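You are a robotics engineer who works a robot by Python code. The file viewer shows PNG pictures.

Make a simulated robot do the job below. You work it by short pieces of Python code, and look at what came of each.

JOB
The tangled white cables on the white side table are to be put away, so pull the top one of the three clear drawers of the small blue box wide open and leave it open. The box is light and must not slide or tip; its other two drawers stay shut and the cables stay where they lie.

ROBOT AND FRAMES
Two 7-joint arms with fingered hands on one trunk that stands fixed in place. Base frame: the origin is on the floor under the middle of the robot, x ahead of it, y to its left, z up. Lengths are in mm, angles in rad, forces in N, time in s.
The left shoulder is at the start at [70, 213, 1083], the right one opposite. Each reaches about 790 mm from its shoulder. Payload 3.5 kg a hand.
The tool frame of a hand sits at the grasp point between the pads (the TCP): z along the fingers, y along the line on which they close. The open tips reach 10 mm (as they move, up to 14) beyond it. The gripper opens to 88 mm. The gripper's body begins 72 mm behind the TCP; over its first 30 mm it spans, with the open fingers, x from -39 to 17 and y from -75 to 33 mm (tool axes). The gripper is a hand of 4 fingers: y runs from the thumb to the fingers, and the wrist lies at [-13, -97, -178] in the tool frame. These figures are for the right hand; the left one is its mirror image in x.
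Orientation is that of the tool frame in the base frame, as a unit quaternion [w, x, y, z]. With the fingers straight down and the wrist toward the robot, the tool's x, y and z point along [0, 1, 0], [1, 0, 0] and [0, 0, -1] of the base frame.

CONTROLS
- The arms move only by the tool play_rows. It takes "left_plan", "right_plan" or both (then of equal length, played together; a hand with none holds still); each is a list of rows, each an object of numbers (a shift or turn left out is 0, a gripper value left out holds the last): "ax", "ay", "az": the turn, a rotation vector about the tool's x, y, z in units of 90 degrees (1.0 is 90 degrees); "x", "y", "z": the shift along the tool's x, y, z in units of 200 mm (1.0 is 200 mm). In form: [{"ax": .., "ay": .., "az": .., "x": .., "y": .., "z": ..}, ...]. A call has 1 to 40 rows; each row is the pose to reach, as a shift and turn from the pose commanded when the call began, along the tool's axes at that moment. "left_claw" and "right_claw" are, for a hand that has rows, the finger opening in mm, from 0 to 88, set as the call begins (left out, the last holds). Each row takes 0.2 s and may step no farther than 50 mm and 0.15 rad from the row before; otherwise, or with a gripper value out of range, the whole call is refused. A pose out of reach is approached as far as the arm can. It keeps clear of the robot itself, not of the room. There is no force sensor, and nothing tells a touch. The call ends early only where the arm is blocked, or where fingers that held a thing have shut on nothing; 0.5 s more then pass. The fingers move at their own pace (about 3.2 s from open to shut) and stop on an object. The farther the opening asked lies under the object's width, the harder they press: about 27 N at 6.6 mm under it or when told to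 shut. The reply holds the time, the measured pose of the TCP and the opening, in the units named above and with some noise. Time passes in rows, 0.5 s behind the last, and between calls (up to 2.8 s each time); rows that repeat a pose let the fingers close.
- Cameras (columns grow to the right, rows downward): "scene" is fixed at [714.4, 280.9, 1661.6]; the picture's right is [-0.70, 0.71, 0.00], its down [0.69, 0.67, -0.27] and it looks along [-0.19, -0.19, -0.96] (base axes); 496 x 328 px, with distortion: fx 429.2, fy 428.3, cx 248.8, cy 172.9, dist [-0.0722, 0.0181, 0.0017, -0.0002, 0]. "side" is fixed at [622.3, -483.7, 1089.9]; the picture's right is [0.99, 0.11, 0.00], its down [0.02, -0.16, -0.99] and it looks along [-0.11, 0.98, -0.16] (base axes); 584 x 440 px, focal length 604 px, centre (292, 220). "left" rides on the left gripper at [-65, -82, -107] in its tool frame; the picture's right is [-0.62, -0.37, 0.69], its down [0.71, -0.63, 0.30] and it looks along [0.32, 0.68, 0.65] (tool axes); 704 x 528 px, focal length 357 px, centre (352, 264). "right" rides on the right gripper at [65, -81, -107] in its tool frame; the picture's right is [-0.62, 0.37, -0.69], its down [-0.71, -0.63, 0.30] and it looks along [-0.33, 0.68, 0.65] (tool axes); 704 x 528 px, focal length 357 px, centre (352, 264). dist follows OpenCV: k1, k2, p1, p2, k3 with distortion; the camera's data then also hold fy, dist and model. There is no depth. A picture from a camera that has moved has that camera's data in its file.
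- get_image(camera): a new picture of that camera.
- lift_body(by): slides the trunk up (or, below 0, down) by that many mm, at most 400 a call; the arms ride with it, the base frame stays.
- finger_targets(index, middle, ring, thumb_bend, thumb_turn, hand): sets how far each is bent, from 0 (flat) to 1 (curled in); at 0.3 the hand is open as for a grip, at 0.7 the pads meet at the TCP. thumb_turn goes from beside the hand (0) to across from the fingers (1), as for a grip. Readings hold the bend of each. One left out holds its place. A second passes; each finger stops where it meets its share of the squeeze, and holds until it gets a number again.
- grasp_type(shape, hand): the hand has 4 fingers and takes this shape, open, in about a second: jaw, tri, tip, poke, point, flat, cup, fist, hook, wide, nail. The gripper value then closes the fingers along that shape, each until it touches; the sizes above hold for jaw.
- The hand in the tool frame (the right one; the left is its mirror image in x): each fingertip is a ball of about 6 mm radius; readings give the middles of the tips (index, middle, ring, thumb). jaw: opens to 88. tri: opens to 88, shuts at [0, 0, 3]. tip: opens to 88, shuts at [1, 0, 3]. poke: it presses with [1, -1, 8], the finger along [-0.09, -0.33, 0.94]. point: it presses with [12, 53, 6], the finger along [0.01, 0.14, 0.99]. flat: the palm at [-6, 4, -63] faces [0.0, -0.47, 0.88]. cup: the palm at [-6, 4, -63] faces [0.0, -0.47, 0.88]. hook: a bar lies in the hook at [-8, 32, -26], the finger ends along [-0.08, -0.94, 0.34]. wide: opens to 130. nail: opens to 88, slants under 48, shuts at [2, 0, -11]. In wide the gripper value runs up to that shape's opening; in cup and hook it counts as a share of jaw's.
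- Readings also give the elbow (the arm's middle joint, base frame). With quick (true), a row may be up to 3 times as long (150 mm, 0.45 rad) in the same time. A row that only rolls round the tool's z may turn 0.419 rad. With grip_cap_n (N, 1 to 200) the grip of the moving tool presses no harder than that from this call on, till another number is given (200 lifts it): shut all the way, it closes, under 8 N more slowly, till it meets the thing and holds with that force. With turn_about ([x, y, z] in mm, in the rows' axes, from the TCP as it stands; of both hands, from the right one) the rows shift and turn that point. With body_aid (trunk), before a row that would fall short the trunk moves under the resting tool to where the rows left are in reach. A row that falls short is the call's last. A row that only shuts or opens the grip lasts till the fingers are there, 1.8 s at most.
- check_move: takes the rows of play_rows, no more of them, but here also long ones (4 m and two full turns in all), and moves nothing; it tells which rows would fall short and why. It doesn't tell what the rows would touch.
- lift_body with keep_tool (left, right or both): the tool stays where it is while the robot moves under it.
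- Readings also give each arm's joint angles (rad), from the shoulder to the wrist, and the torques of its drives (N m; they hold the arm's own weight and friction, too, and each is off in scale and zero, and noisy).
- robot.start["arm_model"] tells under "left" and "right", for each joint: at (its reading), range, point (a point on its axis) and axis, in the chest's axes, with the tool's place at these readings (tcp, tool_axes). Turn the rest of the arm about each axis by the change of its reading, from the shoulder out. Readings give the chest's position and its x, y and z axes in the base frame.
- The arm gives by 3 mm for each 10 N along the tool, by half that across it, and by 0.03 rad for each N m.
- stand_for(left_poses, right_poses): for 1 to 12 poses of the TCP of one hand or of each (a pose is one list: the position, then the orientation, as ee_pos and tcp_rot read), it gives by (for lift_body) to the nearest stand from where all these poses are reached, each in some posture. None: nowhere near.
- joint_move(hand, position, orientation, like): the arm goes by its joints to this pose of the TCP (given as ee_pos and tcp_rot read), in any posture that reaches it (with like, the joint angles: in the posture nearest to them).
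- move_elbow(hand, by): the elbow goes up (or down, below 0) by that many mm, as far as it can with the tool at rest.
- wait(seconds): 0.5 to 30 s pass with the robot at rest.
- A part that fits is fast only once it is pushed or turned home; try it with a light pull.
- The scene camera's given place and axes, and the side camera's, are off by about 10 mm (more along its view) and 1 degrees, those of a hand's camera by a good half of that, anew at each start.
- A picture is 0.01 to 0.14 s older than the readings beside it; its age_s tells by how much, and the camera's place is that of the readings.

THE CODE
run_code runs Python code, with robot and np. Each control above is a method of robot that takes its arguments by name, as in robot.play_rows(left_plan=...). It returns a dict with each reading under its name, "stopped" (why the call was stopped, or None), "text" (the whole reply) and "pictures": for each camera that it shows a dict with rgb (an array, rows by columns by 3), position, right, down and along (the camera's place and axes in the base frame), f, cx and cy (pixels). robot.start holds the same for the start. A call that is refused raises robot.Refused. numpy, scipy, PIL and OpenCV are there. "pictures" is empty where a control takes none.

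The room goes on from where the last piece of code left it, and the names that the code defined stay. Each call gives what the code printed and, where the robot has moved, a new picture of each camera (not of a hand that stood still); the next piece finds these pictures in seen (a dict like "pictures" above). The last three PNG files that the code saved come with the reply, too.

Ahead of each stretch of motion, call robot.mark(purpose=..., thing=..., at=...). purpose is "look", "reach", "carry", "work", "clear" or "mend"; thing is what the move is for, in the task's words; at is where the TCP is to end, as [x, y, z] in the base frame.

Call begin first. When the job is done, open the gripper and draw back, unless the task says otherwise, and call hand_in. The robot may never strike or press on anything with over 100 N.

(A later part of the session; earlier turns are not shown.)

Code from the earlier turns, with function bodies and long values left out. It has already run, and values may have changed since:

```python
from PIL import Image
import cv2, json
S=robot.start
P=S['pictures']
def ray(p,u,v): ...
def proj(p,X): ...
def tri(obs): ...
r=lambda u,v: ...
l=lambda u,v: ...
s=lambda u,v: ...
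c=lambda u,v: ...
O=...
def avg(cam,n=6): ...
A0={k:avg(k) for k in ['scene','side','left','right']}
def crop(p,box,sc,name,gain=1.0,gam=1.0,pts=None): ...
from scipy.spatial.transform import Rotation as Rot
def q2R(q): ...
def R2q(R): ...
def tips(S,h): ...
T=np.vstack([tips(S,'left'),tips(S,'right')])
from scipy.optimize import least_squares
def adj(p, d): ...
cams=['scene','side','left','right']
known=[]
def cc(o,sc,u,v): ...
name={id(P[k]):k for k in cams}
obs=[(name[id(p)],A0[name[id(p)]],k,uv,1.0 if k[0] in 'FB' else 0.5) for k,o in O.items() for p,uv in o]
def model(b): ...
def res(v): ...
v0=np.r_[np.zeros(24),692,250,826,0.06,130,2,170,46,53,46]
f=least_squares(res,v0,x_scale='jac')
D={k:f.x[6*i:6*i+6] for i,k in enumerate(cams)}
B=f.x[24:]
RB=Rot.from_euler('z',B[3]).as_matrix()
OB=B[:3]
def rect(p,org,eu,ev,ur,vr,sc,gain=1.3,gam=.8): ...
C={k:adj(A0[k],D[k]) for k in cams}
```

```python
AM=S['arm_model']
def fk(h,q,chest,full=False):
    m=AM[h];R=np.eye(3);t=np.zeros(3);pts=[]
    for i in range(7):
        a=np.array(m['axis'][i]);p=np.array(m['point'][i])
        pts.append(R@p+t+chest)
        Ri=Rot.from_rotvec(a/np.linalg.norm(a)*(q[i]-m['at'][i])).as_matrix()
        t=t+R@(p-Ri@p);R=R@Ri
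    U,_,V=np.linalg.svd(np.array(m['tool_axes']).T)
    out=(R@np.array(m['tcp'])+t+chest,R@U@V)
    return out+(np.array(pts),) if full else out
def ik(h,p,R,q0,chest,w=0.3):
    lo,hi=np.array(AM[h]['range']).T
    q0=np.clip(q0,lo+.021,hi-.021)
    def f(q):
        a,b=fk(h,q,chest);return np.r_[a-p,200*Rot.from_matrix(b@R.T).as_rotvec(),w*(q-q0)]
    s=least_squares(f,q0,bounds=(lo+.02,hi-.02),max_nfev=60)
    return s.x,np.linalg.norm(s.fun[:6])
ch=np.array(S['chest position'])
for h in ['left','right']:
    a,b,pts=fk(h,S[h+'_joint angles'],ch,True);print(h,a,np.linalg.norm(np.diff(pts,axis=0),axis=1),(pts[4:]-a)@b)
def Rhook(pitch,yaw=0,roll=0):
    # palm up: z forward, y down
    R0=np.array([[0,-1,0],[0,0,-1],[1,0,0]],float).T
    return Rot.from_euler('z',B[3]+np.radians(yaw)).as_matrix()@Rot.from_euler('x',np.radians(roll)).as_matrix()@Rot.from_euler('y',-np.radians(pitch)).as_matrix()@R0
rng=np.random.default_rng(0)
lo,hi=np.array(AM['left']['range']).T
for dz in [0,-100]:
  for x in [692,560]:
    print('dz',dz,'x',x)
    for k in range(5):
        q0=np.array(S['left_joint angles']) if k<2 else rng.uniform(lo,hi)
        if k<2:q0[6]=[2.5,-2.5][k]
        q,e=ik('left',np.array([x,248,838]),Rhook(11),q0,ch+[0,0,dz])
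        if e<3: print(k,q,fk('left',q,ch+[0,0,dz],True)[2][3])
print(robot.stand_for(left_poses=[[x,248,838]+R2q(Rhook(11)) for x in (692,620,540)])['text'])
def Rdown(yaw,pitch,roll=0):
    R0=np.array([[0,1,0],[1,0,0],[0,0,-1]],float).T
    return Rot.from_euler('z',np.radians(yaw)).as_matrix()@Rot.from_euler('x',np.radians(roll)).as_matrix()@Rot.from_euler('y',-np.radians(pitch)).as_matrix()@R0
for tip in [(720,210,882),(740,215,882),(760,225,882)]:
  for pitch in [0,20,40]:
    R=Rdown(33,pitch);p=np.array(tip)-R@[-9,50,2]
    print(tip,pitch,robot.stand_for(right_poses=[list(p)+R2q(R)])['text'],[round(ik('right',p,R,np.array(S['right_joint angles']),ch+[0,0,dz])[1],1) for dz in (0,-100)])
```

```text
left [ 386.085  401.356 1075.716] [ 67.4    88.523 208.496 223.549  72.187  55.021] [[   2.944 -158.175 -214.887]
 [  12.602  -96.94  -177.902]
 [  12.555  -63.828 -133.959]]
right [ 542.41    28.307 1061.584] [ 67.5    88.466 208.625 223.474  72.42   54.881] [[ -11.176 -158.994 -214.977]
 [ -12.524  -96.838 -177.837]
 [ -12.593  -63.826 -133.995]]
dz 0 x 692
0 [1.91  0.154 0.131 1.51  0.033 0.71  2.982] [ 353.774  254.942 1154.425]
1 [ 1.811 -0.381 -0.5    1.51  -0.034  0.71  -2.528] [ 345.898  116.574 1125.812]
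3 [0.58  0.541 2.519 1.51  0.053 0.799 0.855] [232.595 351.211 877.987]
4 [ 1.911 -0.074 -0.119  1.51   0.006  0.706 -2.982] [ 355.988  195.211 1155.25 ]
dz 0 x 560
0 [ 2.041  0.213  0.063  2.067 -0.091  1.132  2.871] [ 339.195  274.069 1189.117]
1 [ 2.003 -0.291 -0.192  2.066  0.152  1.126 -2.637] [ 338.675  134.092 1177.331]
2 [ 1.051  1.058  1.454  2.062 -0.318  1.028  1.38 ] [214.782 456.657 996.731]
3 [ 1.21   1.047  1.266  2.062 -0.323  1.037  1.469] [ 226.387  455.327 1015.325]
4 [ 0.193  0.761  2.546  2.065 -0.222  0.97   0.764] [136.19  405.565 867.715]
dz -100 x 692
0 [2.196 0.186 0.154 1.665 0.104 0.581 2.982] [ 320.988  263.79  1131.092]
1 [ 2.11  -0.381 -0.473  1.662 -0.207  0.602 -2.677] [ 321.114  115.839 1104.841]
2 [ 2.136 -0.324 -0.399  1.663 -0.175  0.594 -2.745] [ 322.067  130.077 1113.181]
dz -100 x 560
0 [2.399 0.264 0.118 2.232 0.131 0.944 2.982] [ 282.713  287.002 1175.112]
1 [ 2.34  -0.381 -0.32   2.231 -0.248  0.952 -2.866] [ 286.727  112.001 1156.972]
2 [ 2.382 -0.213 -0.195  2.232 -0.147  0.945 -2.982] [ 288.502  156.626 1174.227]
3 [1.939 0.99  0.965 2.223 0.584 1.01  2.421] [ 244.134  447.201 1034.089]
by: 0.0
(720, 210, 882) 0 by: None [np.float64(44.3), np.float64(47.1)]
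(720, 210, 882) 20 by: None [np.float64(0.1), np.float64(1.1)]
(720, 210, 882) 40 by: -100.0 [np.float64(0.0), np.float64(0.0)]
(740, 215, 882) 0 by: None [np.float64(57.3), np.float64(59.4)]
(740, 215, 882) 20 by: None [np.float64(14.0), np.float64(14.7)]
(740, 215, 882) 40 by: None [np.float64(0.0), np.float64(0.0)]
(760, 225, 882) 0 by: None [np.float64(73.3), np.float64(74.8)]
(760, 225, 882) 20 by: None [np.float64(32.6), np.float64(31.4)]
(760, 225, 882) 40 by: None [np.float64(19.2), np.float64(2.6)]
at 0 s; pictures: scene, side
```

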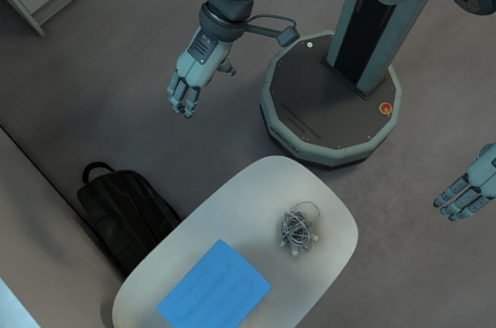

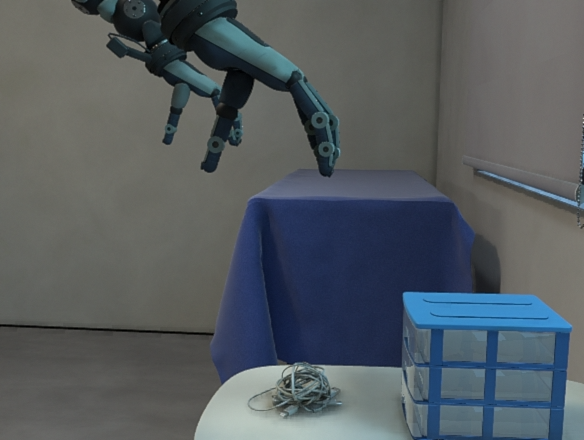

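```python
def bx(x,y,z): return OB+RB@np.array([x,y,z],float)
TIP=np.array([-12,52.2,0.2])
RH=Rhook(38)
cur={'p':np.array(S['left_ee_pos']),'R':q2R(S['left_tcp_rot'])}
def rows(poses,c=None):
    c=c or cur;out=[]
    for p,R in poses:
        d=c['R'].T@(p-c['p'])/200;a=Rot.from_matrix(c['R'].T@R).as_rotvec()/(np.pi/2)
        out.append(dict(zip(['x','y','z','ax','ay','az'],map(float,np.r_[d,a]))))
    return out
def ease(n,k=0.25):
    t=(np.arange(n)+.5)/n;v=np.minimum(1,np.minimum(t,1-t)/k);return np.cumsum(v)/v.sum()
WR=np.array([13,-97,-178.])
rv=Rot.from_matrix(RH@cur['R'].T).as_rotvec()
if rv[0]>0: rv=rv/np.linalg.norm(rv)*(np.linalg.norm(rv)-2*np.pi)
print(rv,np.linalg.norm(rv))
R1=Rot.from_rotvec(rv*0.97).as_matrix()@cur['R']
p1=bx(-50,0,45)-R1@TIP
w0=cur['p']+cur['R']@WR;w1=p1+R1@WR
path=[]
for t in ease(28,0.2):
    R=Rot.from_rotvec(rv*0.97*t).as_matrix()@cur['R'];w=w0+(w1-w0)*t
    path.append((w-R@WR,R))
ext=[(bx(*a)-RH@TIP,RH) for a in [(-12,0,8),(6,0,13),(-30,0,13),(-70,0,13),(-115,0,13),(-140,0,9),(-170,20,90)]]
q=np.array(S['left_joint angles'])
for i,(p,R) in enumerate(path+ext):
    q,e=ik('left',p,R,q,ch,2);pts=fk('left',q,ch,True)[2]
    if i%3==0 or i>26: print(i,(p+R@TIP).round(),q.round(2),round(e,1),pts[3].round(),pts[4].round(),pts[5].round())
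print(robot.check_move(left_plan=rows(path+ext))['text'])
crop(A0['side'],(235,345,355,430),8,'a.png',1.2,.9)
```

```text
[-2.838 -0.061  1.387] 3.1594417883467565
0 [ 443.  389. 1070.] [ 2.81 -0.12 -1.19  2.05 -1.04 -0.39 -0.33] 0.0 [ 175.  203. 1360.] [ 233.  406. 1285.] [ 293.  415. 1248.]
3 [ 453.  360. 1054.] [ 2.81 -0.11 -1.12  2.11 -1.05 -0.35 -0.19] 0.0 [ 178.  207. 1359.] [ 240.  400. 1266.] [ 300.  403. 1226.]
6 [ 477.  307. 1029.] [ 2.77 -0.05 -0.98  2.2  -1.08 -0.2   0.1 ] 0.0 [ 190.  222. 1354.] [ 258.  390. 1223.] [ 314.  378. 1179.]
9 [ 508.  261. 1011.] [ 2.7   0.04 -0.81  2.25 -1.11  0.02  0.37] 0.0 [ 212.  247. 1341.] [ 279.  380. 1174.] [ 329.  352. 1130.]
12 [541. 232. 997.] [ 2.58  0.16 -0.63  2.25 -1.15  0.28  0.6 ] 0.0 [ 242.  277. 1315.] [ 302.  369. 1121.] [ 344.  326. 1080.]
15 [572. 219. 982.] [ 2.41  0.29 -0.43  2.21 -1.21  0.54  0.78] 0.0 [ 275.  308. 1274.] [ 324.  355. 1061.] [ 359.  300. 1030.]
18 [599. 220. 959.] [ 2.19  0.4  -0.2   2.1  -1.3   0.77  0.92] 0.0 [ 305.  333. 1217.] [343. 337. 996.] [373. 274. 980.]
21 [621. 230. 924.] [ 1.92  0.46  0.03  1.95 -1.42  0.97  1.04] 0.0 [ 328.  343. 1148.] [359. 314. 929.] [388. 248. 931.]
24 [633. 242. 886.] [ 1.67  0.53  0.3   1.79 -1.45  1.05  1.13] 0.0 [ 329.  356. 1084.] [367. 289. 874.] [400. 227. 890.]
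27 [636. 245. 871.] [ 1.59  0.55  0.4   1.74 -1.45  1.07  1.17] 0.0 [ 327.  358. 1062.] [369. 280. 857.] [404. 220. 877.]
28 [674. 247. 834.] [ 1.46  0.53  0.57  1.5  -1.15  1.04  1.48] 0.0 [ 326.  351. 1031.] [404. 273. 836.] [443. 212. 842.]
29 [692. 248. 839.] [ 1.46  0.54  0.62  1.45 -1.02  1.    1.56] 0.0 [ 326.  352. 1033.] [420. 272. 846.] [461. 213. 847.]
30 [656. 246. 839.] [ 1.46  0.55  0.55  1.57 -1.29  1.05  1.34] 0.0 [ 324.  354. 1030.] [387. 271. 832.] [425. 212. 847.]
31 [616. 244. 839.] [ 1.22  0.7   0.87  1.73 -1.45  0.87  0.91] 0.1 [289. 386. 984.] [338. 252. 813.] [385. 210. 847.]
32 [571. 242. 839.] [ 0.86  0.81  1.28  1.92 -1.45  0.67  0.58] 0.1 [234. 409. 933.] [283. 230. 809.] [340. 208. 847.]
33 [546. 241. 835.] [ 0.69  0.83  1.44  2.   -1.45  0.57  0.46] 0.0 [205. 413. 911.] [255. 221. 807.] [315. 207. 843.]
34 [515. 260. 916.] [ 0.6   0.99  1.64  2.37 -1.45  0.64  0.2 ] 0.0 [177. 444. 931.] [227. 231. 881.] [284. 225. 924.]
every row is in reach
left fingertips at the last pose, as now bent (base frame): [[514.0, 251.0, 922.0], [516.0, 237.0, 922.0], [515.0, 223.0, 920.0], [453.0, 243.0, 999.0]]
at 0 s; pictures: scene, side, a.png
```

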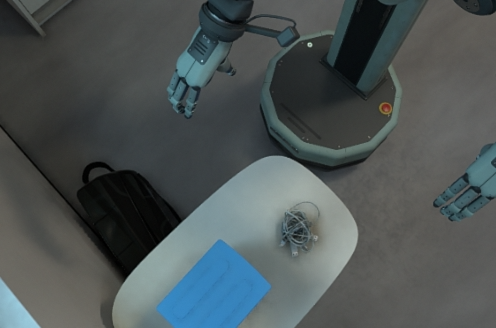

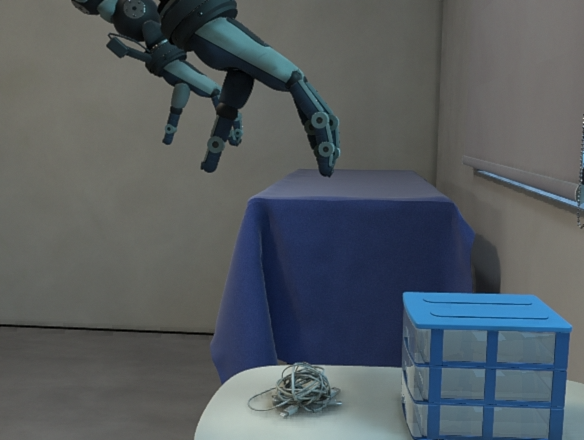

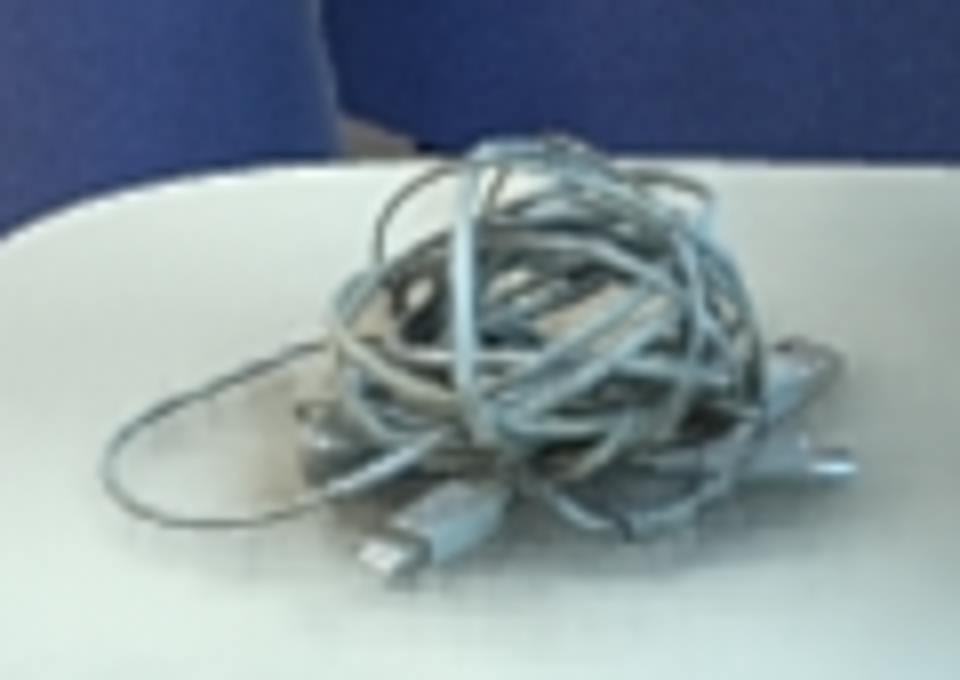

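```python
def jac(h,q):
    p,R=fk(h,q,ch);J=[]
    for i in range(7):
        d=np.zeros(7);d[i]=1e-4;p2,R2=fk(h,q+d,ch)
        J.append(np.r_[(p2-p)/200,Rot.from_matrix(R2@R.T).as_rotvec()]/1e-4)
    return np.array(J).T
mid=(lo+hi)/2
def best(p,R,q0,dz=0):
    def f(q):
        a,b=fk('left',q,ch+[0,0,dz]);return np.r_[a-p,200*Rot.from_matrix(b@R.T).as_rotvec(),3*np.exp(-2*(q-lo)),3*np.exp(-2*(hi-q))]
    s=least_squares(f,q0,max_nfev=80);return s.x,np.linalg.norm(s.fun[:6])
for nm,tip,pitch,yaw,roll in [('idx',TIP,38,0,0),('idx',TIP,35,-20,0),('idx',TIP,35,0,25),('idx',TIP,35,15,0),('mid',np.array([9,50,3.]),10,0,0)]:
    R=Rhook(pitch,yaw,roll);print(nm,pitch,yaw,roll)
    for q0 in ([1.4,.6,.7,1.5,-.8,1,1.6],[.5,.6,2.2,1.5,-.5,0,0]):
        q=np.array(q0,float)
        for x in (6,-60,-125):
            q,e=best(bx(x,0,13)-R@tip,R,q);pts=fk('left',q,ch,True)[2]
            print('  ',x,q.round(2),round(e,1),'marg',np.minimum(q-lo,hi-q).min().round(2),'sv',np.linalg.svd(jac('left',q))[1][-1].round(2),pts[3].round(),pts[4].round())
```

```text
idx 38 0 0
   6 [ 0.86  0.69  1.64  1.49 -0.86  0.59  0.96] 0.0 marg 0.6 sv 0.42 [256. 380. 926.] [400. 243. 823.]
   -60 [ 0.58  0.76  1.86  1.77 -0.98  0.55  0.65] 0.0 marg 0.48 sv 0.41 [205. 396. 893.] [333. 230. 816.]
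   -125 [ 0.31  0.77  2.03  2.01 -1.08  0.47  0.39] 0.0 marg 0.39 sv 0.4 [151. 401. 869.] [266. 217. 816.]
   6 [ 0.86  0.69  1.64  1.49 -0.86  0.59  0.96] 0.0 marg 0.6 sv 0.42 [256. 380. 926.] [400. 243. 823.]
   -60 [ 0.58  0.76  1.86  1.77 -0.98  0.55  0.65] 0.0 marg 0.48 sv 0.41 [205. 396. 893.] [333. 230. 816.]
   -125 [ 0.31  0.77  2.03  2.01 -1.08  0.47  0.39] 0.0 marg 0.39 sv 0.4 [151. 401. 869.] [266. 217. 816.]
idx 35 -20 0
   6 [ 1.04  0.91  1.46  1.51 -0.59  0.23  1.29] 0.0 marg 0.87 sv 0.44 [243. 430. 979.] [401. 330. 857.]
   -60 [ 0.9   1.06  1.51  1.79 -0.69  0.29  1.12] 0.0 marg 0.72 sv 0.45 [201. 457. 977.] [337. 330. 853.]
   -125 [ 0.69  1.17  1.6   2.02 -0.81  0.3   0.94] 0.0 marg 0.49 sv 0.42 [161. 474. 974.] [272. 325. 849.]
   6 [ 1.04  0.91  1.46  1.51 -0.59  0.23  1.29] 0.0 marg 0.87 sv 0.44 [243. 430. 979.] [401. 330. 857.]
   -60 [ 0.9   1.06  1.51  1.79 -0.69  0.29  1.12] 0.0 marg 0.72 sv 0.45 [201. 457. 977.] [337. 330. 853.]
   -125 [ 0.69  1.17  1.6   2.02 -0.81  0.3   0.94] 0.0 marg 0.49 sv 0.42 [161. 474. 974.] [272. 325. 849.]
idx 35 0 25
   6 [ 1.65  0.38  0.34  1.5  -0.76  1.18  1.59] 0.0 marg 0.7 sv 0.3 [ 347.  316. 1078.] [432. 265. 877.]
   -60 [ 1.82  0.08 -0.03  1.81 -0.58  1.52  2.13] 0.0 marg 0.48 sv 0.27 [ 361.  238. 1129.] [392. 243. 908.]
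   -125 [ 1.86  0.04  0.02  2.06 -0.18  1.74  2.5 ] 0.1 marg 0.27 sv 0.3 [ 360.  224. 1139.] [345. 217. 916.]
   6 [ 0.91  0.69  1.57  1.49 -0.84  0.67  0.57] 0.0 marg 0.63 sv 0.41 [263. 379. 933.] [402. 241. 825.]
   -60 [ 0.6   0.75  1.84  1.77 -0.98  0.61  0.22] 0.0 marg 0.49 sv 0.38 [209. 393. 894.] [335. 226. 816.]
   -125 [ 0.31  0.75  2.02  2.   -1.08  0.53 -0.06] 0.0 marg 0.39 sv 0.38 [153. 396. 866.] [267. 211. 815.]
idx 35 15 0
   6 [ 1.51  0.45  0.75  1.46 -0.57  1.34  1.85] 0.0 marg 0.66 sv 0.32 [ 341.  324. 1045.] [443. 215. 879.]
   -60 [ 1.7   0.37  0.47  1.77 -0.49  1.6   2.15] 0.0 marg 0.41 sv 0.3 [ 349.  309. 1093.] [398. 211. 899.]
   -125 [ 1.76  0.32  0.38  2.01 -0.31  1.81  2.4 ] 0.1 marg 0.19 sv 0.33 [ 352.  297. 1112.] [352. 200. 910.]
   6 [ 1.29  0.5   1.    1.39 -0.96  1.21  1.31] 0.1 marg 0.51 sv 0.32 [325. 333. 994.] [434. 209. 843.]
   -60 [ 1.7   0.37  0.47  1.77 -0.49  1.6   2.15] 0.0 marg 0.41 sv 0.3 [ 349.  309. 1093.] [398. 211. 899.]
   -125 [ 1.76  0.32  0.38  2.01 -0.31  1.81  2.4 ] 0.1 marg 0.19 sv 0.33 [ 352.  297. 1112.] [352. 200. 910.]
mid 10 0 0
   6 [1.45 0.85 1.39 1.65 0.31 0.78 1.92] 0.0 marg 0.86 sv 0.3 [ 282.  417. 1052.] [449. 281. 992.]
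   -60 [1.44 1.   1.36 1.95 0.29 0.94 1.94] 0.0 marg 0.56 sv 0.19 [ 250.  446. 1055.] [392. 285. 991.]
   -125 [1.44 1.12 1.28 2.2  0.19 1.08 1.88] 0.0 marg 0.31 sv 0.1 [ 219.  468. 1056.] [334. 289. 985.]
   6 [1.45 0.85 1.39 1.65 0.31 0.78 1.92] 0.0 marg 0.86 sv 0.3 [ 282.  417. 1053.] [449. 281. 992.]
   -60 [1.44 1.   1.36 1.95 0.29 0.94 1.94] 0.0 marg 0.56 sv 0.19 [ 250.  446. 1055.] [392. 285. 991.]
   -125 [1.44 1.12 1.28 2.2  0.19 1.08 1.88] 0.0 marg 0.31 sv 0.1 [ 219.  468. 1056.] [334. 289. 985.]
at 0 s; pictures: none, as the robot has not moved
```

```python
RH=Rhook(38,-8)
p1=bx(-50,0,35)-RH@TIP
q1,e=best(p1,RH,np.array([.9,.8,1.6,1.7,-.9,.5,.9]));print(q1,e,p1)
q0=np.array(S['left_joint angles'])
for t in np.linspace(0,1,11):
    p,R,pts=fk('left',q0+(q1-q0)*t,ch,True);print(round(t,1),(p+R@TIP).round(),(p+R@[-65,-82,-107]).round(),pts[5].round(),pts[3].round())
for uv in [(255,198),(450,201),(300,170)]:
    o,d=ray(C['side'],*uv);print([ (o+d*(y-o[1])/d[1]).round() for y in (600,800,1000)])
print(tri([(C['side'],(252,199)),(C['left'],(120,490))]))
```

```text
[ 0.779  0.919  1.68   1.815 -0.843  0.518  0.896] 0.012995637374445713 [602.697 236.458 902.337]
0.0 [ 438.  389. 1076.] [ 304.  336. 1182.] [ 288.  414. 1253.] [ 170.  200. 1362.]
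0.1 [479. 308. 974.] [ 360.  293. 1107.] [ 361.  386. 1159.] [ 231.  227. 1331.]
0.2 [486. 212. 889.] [ 388.  239. 1037.] [ 398.  341. 1062.] [ 280.  252. 1288.]
0.3 [475. 116. 838.] [397. 182. 986.] [404. 287. 980.] [ 316.  276. 1235.]
0.4 [464.  32. 822.] [400. 133. 957.] [395. 232. 921.] [ 337.  298. 1177.]
0.5 [468. -25. 833.] [409. 102. 946.] [381. 185. 887.] [ 343.  320. 1120.]
0.6 [494. -46. 856.] [426.  96. 944.] [374. 154. 872.] [ 336.  342. 1066.]
0.7 [538. -25. 875.] [449. 117. 940.] [376. 143. 868.] [ 317.  364. 1020.]
0.8 [585.  35. 881.] [470. 165. 931.] [385. 155. 868.] [288. 386. 982.]
0.9 [621. 129. 874.] [481. 233. 916.] [396. 190. 868.] [252. 409. 956.]
1.0 [636. 245. 861.] [475. 314. 901.] [403. 243. 869.] [213. 431. 943.]
[array([436., 600., 963.]), array([401., 800., 939.]), array([ 366., 1000.,  914.])]
[array([781., 600., 963.]), array([811., 800., 939.]), array([ 840., 1000.,  914.])]
[array([ 518.,  600., 1014.]), array([ 498.,  800., 1000.]), array([ 479., 1000.,  985.])]
(array([ 440.3,  659.9, 1008.3]), [57.4, 57.4])
at 0 s; pictures: none, as the robot has not moved
```

```python
p1=bx(-45,0,32)-RH@TIP
rv=Rot.from_matrix(RH@cur['R'].T).as_rotvec()
if rv[0]>0: rv=rv/np.linalg.norm(rv)*(np.linalg.norm(rv)-2*np.pi)
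PV=WR*0.75
w0=cur['p']+cur['R']@PV;w1=p1+RH@PV
path=[]
for t in ease(28,0.2):
    R=Rot.from_rotvec(rv*t).as_matrix()@cur['R'];w=w0+(w1-w0)*t
    path.append((w-R@PV,R))
ck=robot.check_move(left_plan=rows(path))['text'];print(rv,ck)
def play(path,**k):
    global last
    last=robot.play_rows(left_plan=rows(path),**k)
    cur['p'],cur['R']=path[-1]
    print('stopped',last['stopped'],'err',np.array(last['left_ee_pos'])-cur['p'],Rot.from_matrix(q2R(last['left_tcp_rot'])@cur['R'].T).as_rotvec())
    print('tip in box frame',RB.T@(tips(last,'left')[0]-OB),'q',last['left_joint angles'],'tau',last['left_joint torques'],'chest',last['chest position'],'bend',last['left_bend'],last['left_fingertips'],last['left_elbow'])
    return last
if ck.startswith('every row'):
    robot.mark(purpose='reach',thing='top drawer of the small blue box',at=p1.tolist())
    g=robot.grasp_type(shape='point',hand='left');print(g['left_fingertips'],g['left_bend'])
    play(path)
```

```text
[-2.781  0.135  1.359] every row is in reach
left fingertips at the last pose, as now bent (base frame): [[639.0, 237.0, 864.0], [639.0, 223.0, 864.0], [635.0, 209.0, 862.0], [577.0, 237.0, 941.0]]
[[-12.4, 55.4, -1.2], [7.7, -6.1, -46.2], [21.0, -7.3, -49.2], [-16.9, 26.7, -23.1]] [0.26, 0.98, 0.97, 1.0, 0.61]
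stopped None err [ 0.008 -2.276  2.163] [-0.    -0.001  0.002]
tip in box frame [-44.46   -2.013  33.749] q [1.522, 0.688, 0.538, 1.744, -1.304, 0.848, 1.258] tau [10.16, 1.06, 4.23, 0.53, -1.11, -0.16, -0.2] chest [2.5, 0.3, 1083.7] bend [0.29, 1.0, 1.0, 0.99, 0.87] [[-12.3, 52.9, 0.4], [7.7, -6.2, -48.4], [20.4, -8.8, -53.0], [-14.2, 26.2, -22.0]] [305.3, 386.8, 1047.0]
at 8 s; pictures: scene, left, side
```

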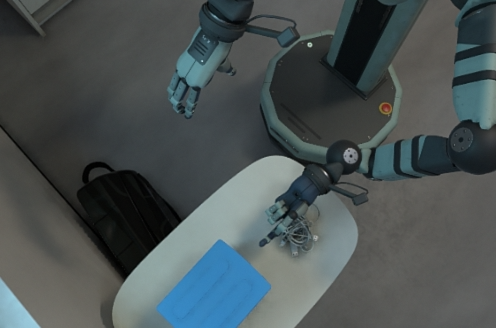

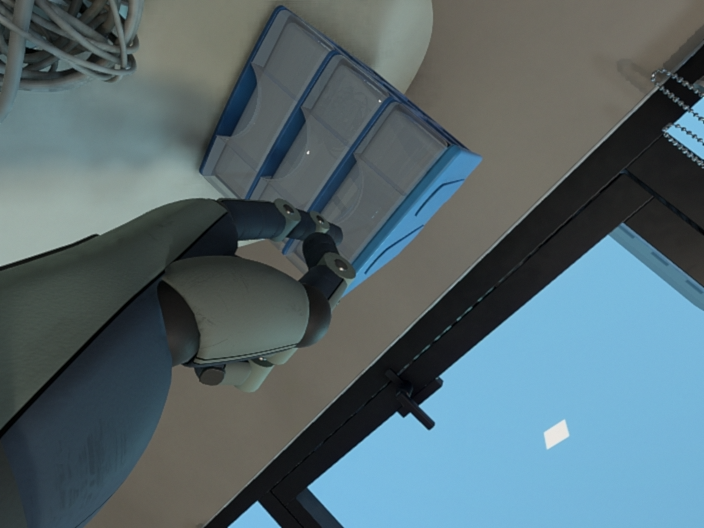

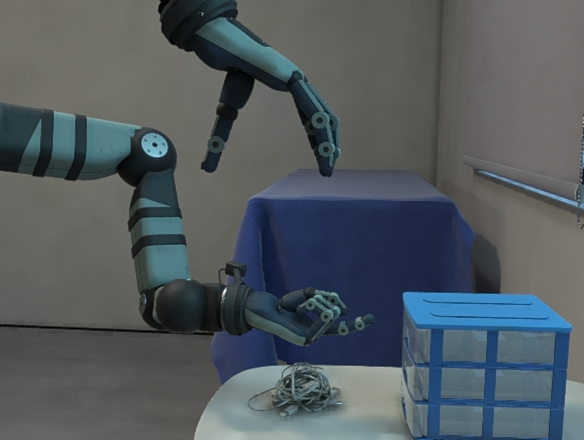

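```python
A1={k:avg(k) for k in ['scene','side','left']};S1=last
C1={k:adj(A1[k],D[k]) for k in A1}
T1=tips(last,'left')
M=model(B);pts=np.array(list(M.values()))
crop(A1['side'],(230,270,430,420),6,'a.png',1.3,.75,proj(C1['side'],np.vstack([T1,pts])))
crop(A1['left'],(190,0,490,310),3.6,'b.png',1.6,.8,proj(C1['left'],np.vstack([T1,pts])))
Image.fromarray(rect(C1['left'],OB,-RB[:,1],-RB[:,2],(-70,70),(-55,95),7,1.7)).save('c.png')
print(C1['left']['position'],proj(C1['scene'],T1[0]))
```

```text
[481.951 309.603 901.644] [260.4   244.173]
at 8 s; pictures: a.png, b.png, c.png
```

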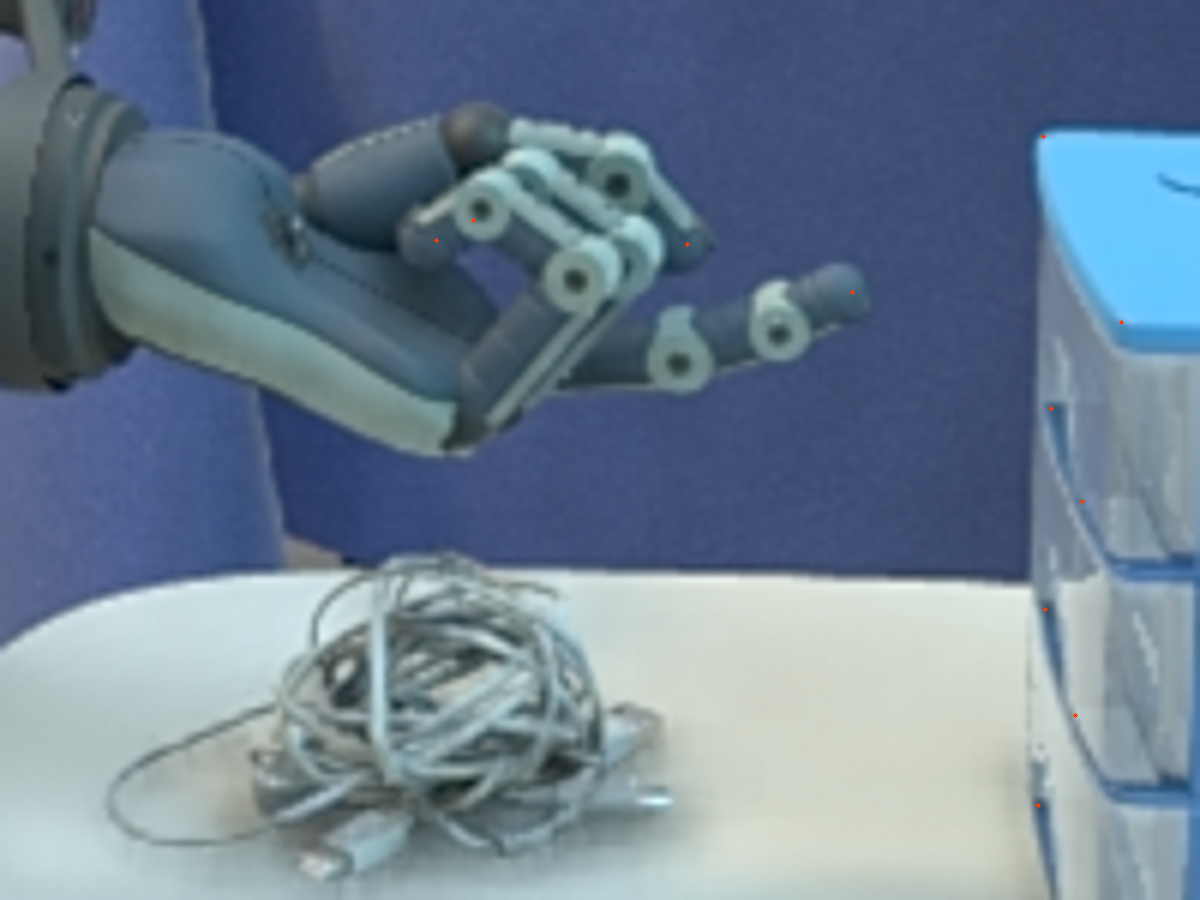

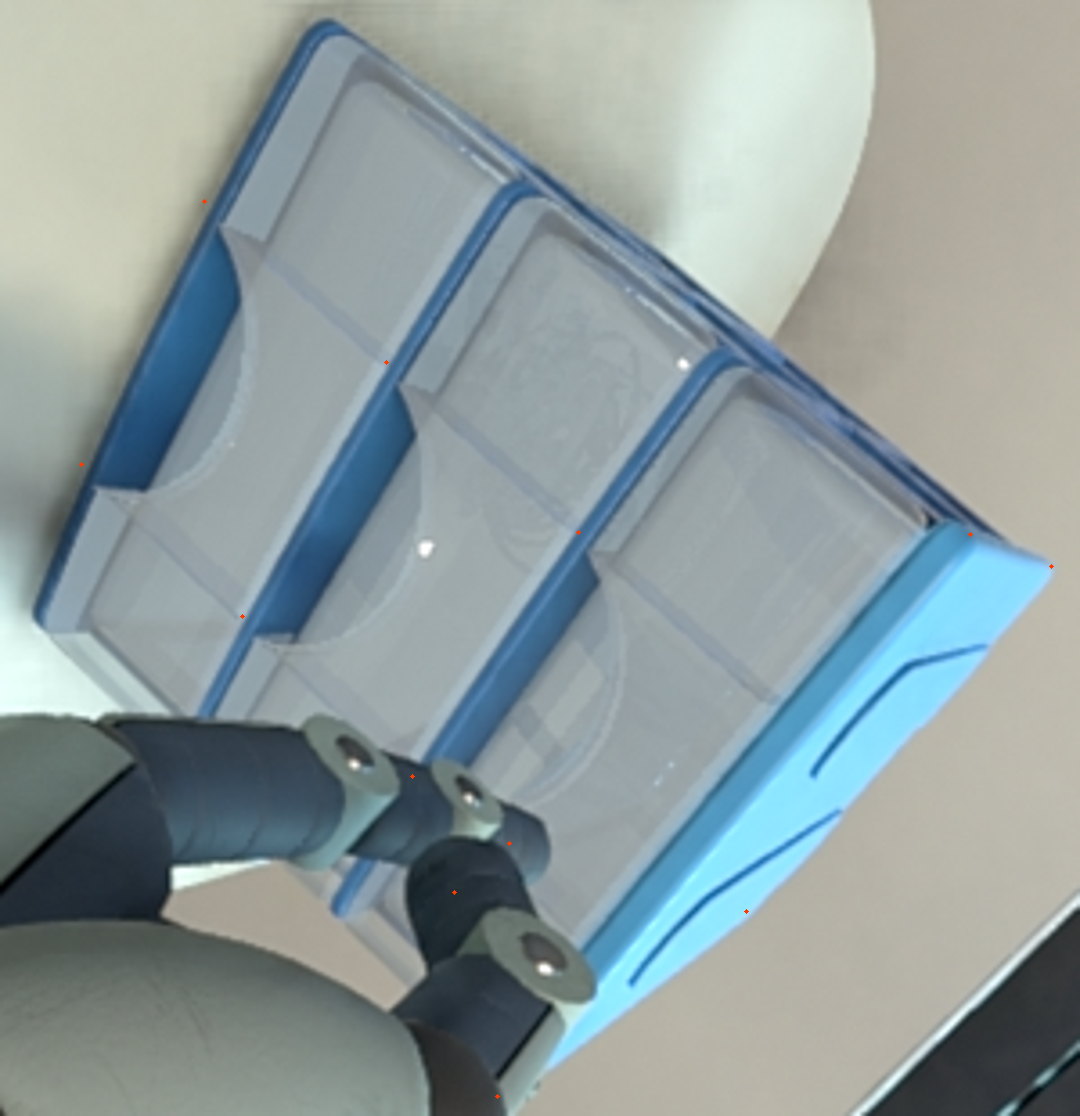

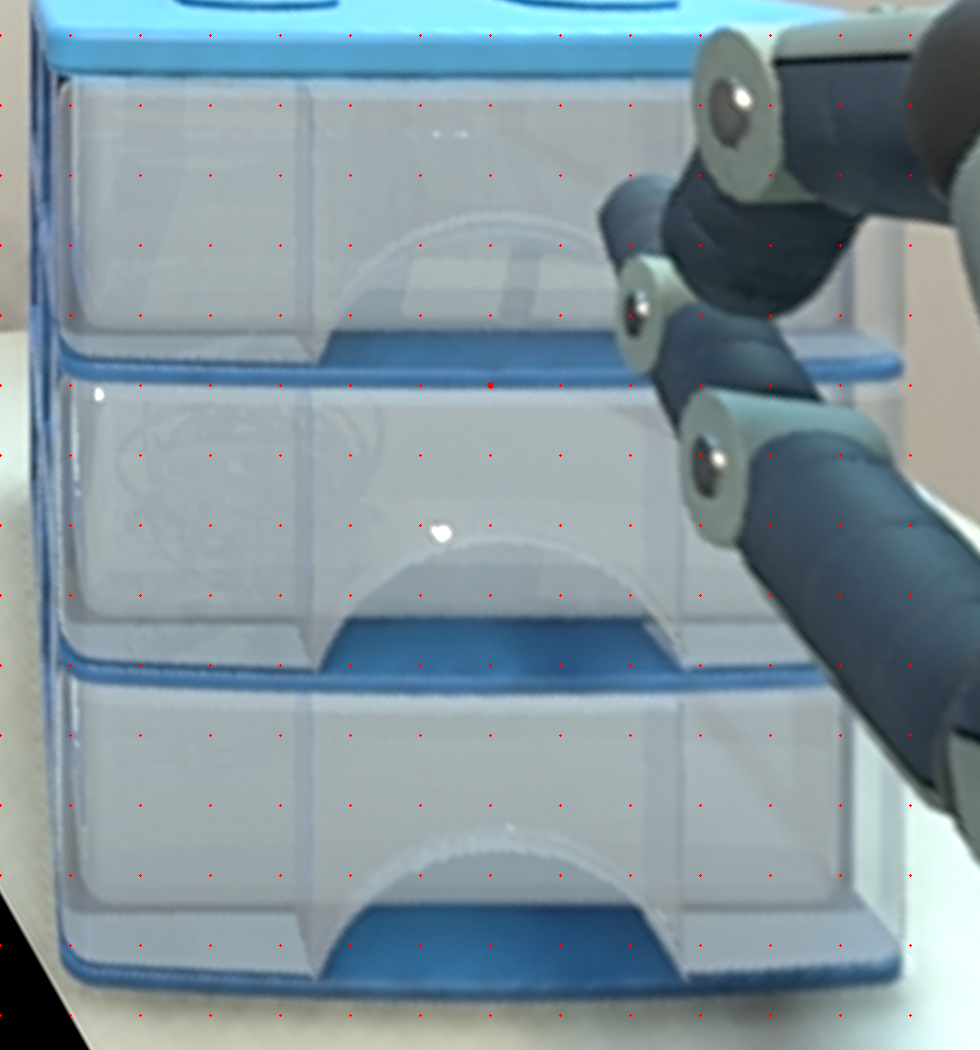

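```python
def mread(n=8):
    rs=[robot.get_image(camera='scene') for i in range(n)];return rs
print(robot.get_image(camera='scene').keys())
# observations: (camera, picture, hand pose id of camera, kind, point or name, hand pose id of point, uv, sigma)
OBS=[]
for k,p,X,uv,sg in known:
    hid='L0' if X[1]>200 else 'R0'
    OBS.append((k,p,{'left':'L0','right':'R0'}.get(k),X,hid,uv,sg))
for k,p,n,uv,sg in obs: OBS.append((k,p,{'left':'L0','right':'R0'}.get(k),n,None,uv,max(sg,.7)))
for n,uv,sg in [('n1L',(588,553),.6),('n2L',(398,386),.6),('n2R',(254,636),.6),('n3L',(219,226),.6),('n3R',(95,487),.6),('FL',(968,535),2),('BL',(1048,570),1.5)]:
    OBS.append(('left',A1['left'],'L1',n,None,cc((190,0),3.6,*uv),sg))
OBS.append(('left',A1['left'],'L1',T1[0],'L1',cc((190,0),3.6,511,842),.8))
for i,uv in [(0,(837,292)),(3,(682,243)),(2,(427,241))]: OBS.append(('side',A1['side'],None,T1[i],'L1',cc((230,270),6,*uv),.4 if i==0 else 1))
OBS.append(('scene',A1['scene'],None,T1[0],'L1',(263,243),1))
for n,uv in [('n1L',(1047,404)),('n1R',(1082,497)),('n2L',(1042,603)),('n2R',(1072,712))]: OBS.append(('side',A1['side'],None,n,None,cc((230,270),6,*uv),1))
def fit():
    global D,B,OB,RB,H
    ids=sorted({o[2] for o in OBS if o[2]})
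    def res(v):
        D={k:v[6*i:6*i+6] for i,k in enumerate(cams)};M=model(v[24:34]);H={k:v[34+3*i:37+3*i] for i,k in enumerate(ids)};H[None]=np.zeros(3);out=list(v[34:]/2)
        for k in cams:
            f=1 if k in('scene','side') else .6
            out+=list(D[k][:3]/(0.012*f))+list(D[k][3:]/(np.array([7,7,12])*f))
        for k,p,hc,X,hp,uv,sg in OBS:
            X=M[X] if isinstance(X,str) else X+H[hp]
            out+=list((proj(adj(p,D[k]),X-H[hc])-uv)/sg)
        return np.array(out)
    f=least_squares(res,np.r_[np.concatenate([D[k] for k in cams]),B,np.zeros(3*len(ids))],x_scale='jac')
    D={k:f.x[6*i:6*i+6] for i,k in enumerate(cams)};B=f.x[24:34];H={k:f.x[34+3*i:37+3*i] for i,k in enumerate(ids)}
    RB=Rot.from_euler('z',B[3]).as_matrix();OB=B[:3]
    print(D,B,H,f.fun[-50:].round(1),np.sqrt(np.mean(f.fun**2)),sep='\n')
fit()
print('tip',RB.T@(T1[0]+H['L1']-OB))
C1={k:adj(A1[k],D[k]) for k in A1};C1['left']['position']+=H['L1']
Image.fromarray(rect(C1['left'],OB,-RB[:,1],-RB[:,2],(-40,40),(-30,55),12,1.7,1.3)).save('c.png')
Image.fromarray(rect(C1['scene'],bx(0,0,B[7]),RB[:,0],-RB[:,1],(-70,190),(-80,80),4,1.3)).save('a.png')
Image.fromarray(rect(C1['side'],OB,RB[:,0],-RB[:,2],(-80,40),(-50,50),9,1.5)).save('b.png')
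```

```text
dict_keys(['stopped', 'text', 'taken', 'pictures'])
{'scene': array([ -0.009,  -0.004,  -0.   ,   4.019,  -2.557, -13.132]), 'side': array([ 0.005,  0.002, -0.003,  0.766, -3.378,  9.479]), 'left': array([0.011, 0.006, 0.003, 1.308, 2.964, 4.72 ]), 'right': array([-0.003, -0.01 , -0.001, -4.02 , -1.038,  8.938])}
[686.441 246.807 828.21    0.043 126.953   1.721 168.622  47.502  52.54   44.316]
{'L0': array([ 1.542, -1.226,  0.42 ]), 'L1': array([-1.7  ,  1.453, -0.506]), 'R0': array([ 0.433, -0.697, -0.552])}
[-0.7  0.4  1.3 -0.1  0.2 -1.  -0.7  0.8 -0.3  0.8 -0.3 -1.1 -0.  -1.  -0.4  0.1 -0.6  0.9 -0.3 -0.3 -0.2 -0.4  0.2 -0.3 -0.3  0.4  0.2 -0.6  0.2
  1.8  0.3  1.  -0.1  0.2  0.5  0.4 -1.4  0.4 -0.7 -0.1 -0.5  0.8  0.3 -0.3 -0.3 -0.5  0.  -0.3  0.1 -1. ]
0.6636278000980326
tip [-46.559   0.19   31.358]
at 8 s; pictures: c.png, a.png, b.png
```

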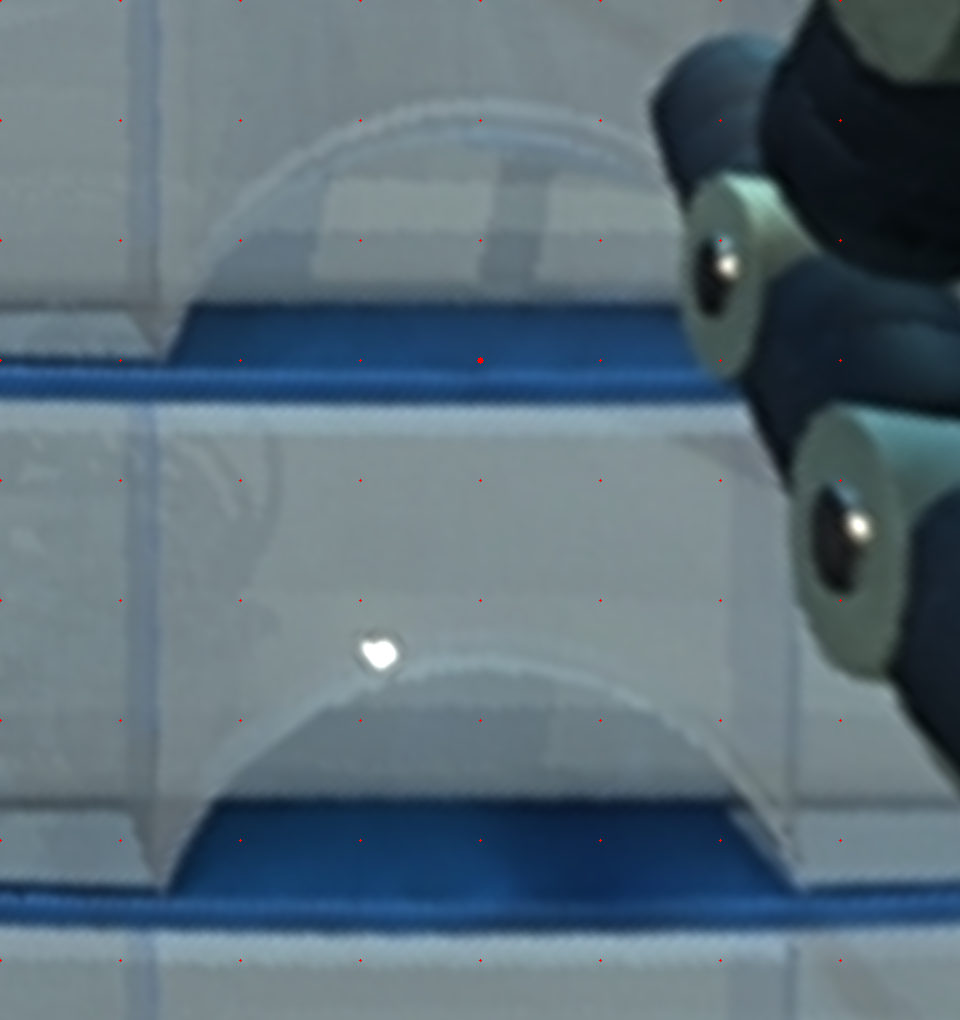

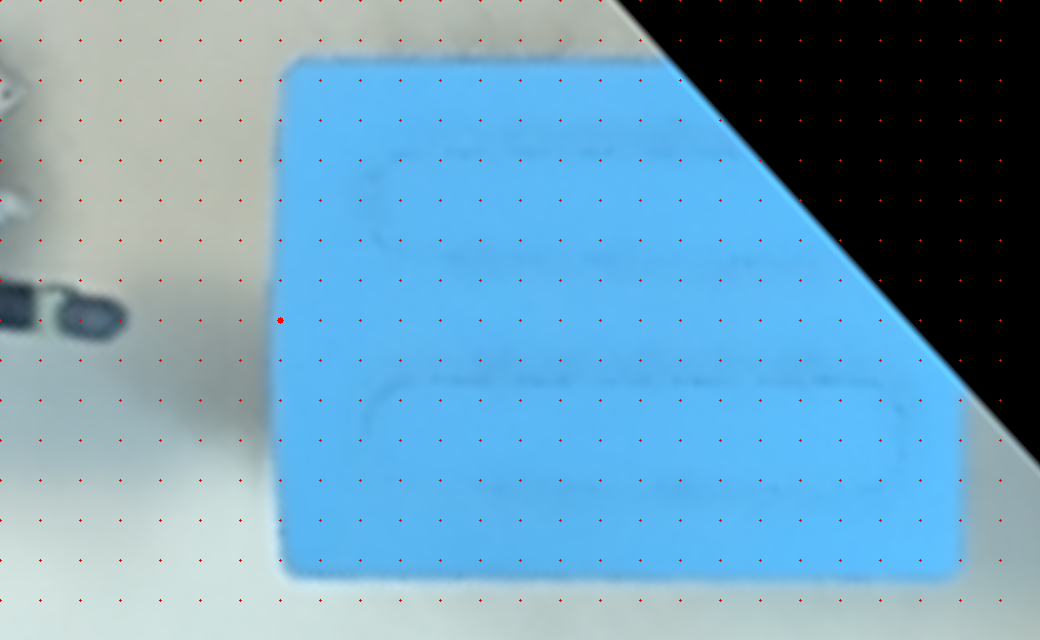

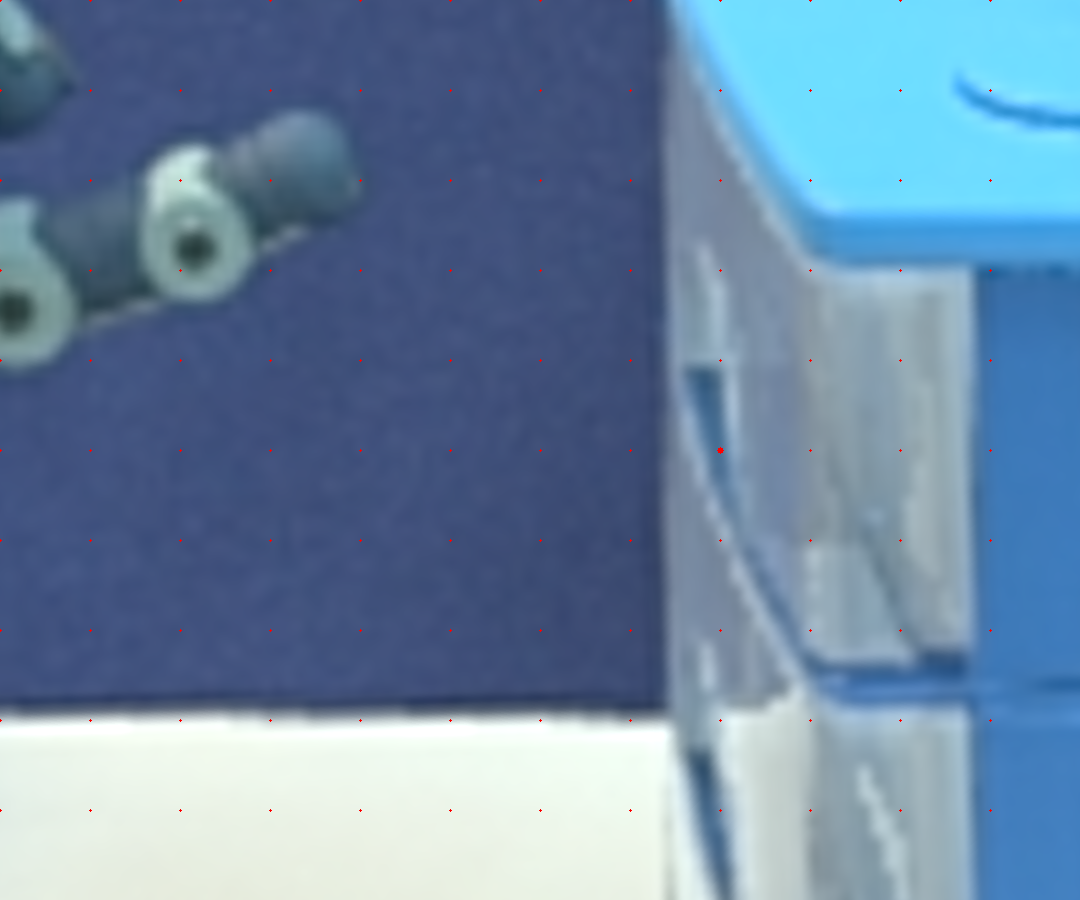

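```python
OFF=T1[0]+H['L1']-(cur['p']+cur['R']@TIP);print(OFF)
def seg(a,R1,n,start=None,k=.25):
    p0,R0=start or (cur['p'],cur['R'])
    t0=p0+R0@TIP;t1=bx(*a)-OFF;rv=Rot.from_matrix(R1@R0.T).as_rotvec();out=[]
    for t in (ease(n,k) if k else (np.arange(n)+1)/n):
        R=Rot.from_rotvec(rv*t).as_matrix()@R0;out.append((t0+(t1-t0)*t-R@TIP,R))
    return out
def look(x0=0,ur=(-60,40)):
    global A,Cc
    A={k:avg(k,4) for k in ['scene','side','left']};Cc={k:adj(A[k],D[k]) for k in A}
    Image.fromarray(rect(Cc['left'],bx(x0,0,0),-RB[:,1],-RB[:,2],(-40,40),(-35,50),12,1.7,1.1)).save('c.png')
    Image.fromarray(rect(Cc['scene'],bx(0,0,B[7]),RB[:,0],-RB[:,1],(-70+x0,190),(-80,80),4 if x0>-30 else 3,1.3)).save('a.png')
    Image.fromarray(rect(Cc['side'],OB,RB[:,0],-RB[:,2],ur,(-50,50),1000/(ur[1]-ur[0]),1.5)).save('b.png')
path=seg((-12,0,6),Rhook(25,-8),8)
robot.mark(purpose='reach',thing='top drawer of the small blue box',at=path[-1][0].tolist())
play(path);look()
```

```text
[-1.072 -0.535  1.243]
stopped None err [-1.33  -1.922  1.908] [ 0.002 -0.001 -0.   ]
tip in box frame [-11.748  -1.064   6.159] q [1.677, 0.742, 0.637, 1.726, -0.606, 0.817, 1.73] tau [10.56, 0.62, 5.28, -0.63, -0.99, 0.0, -0.1] chest [2.6, 0.4, 1083.7] bend [0.29, 1.0, 1.0, 0.99, 0.87] [[-12.3, 52.9, 0.4], [7.7, -6.2, -48.4], [20.4, -8.8, -53.0], [-14.2, 26.2, -22.0]] [300.7, 399.6, 1087.0]
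at 10 s; pictures: scene, left, side, c.png, a.png, b.png
```

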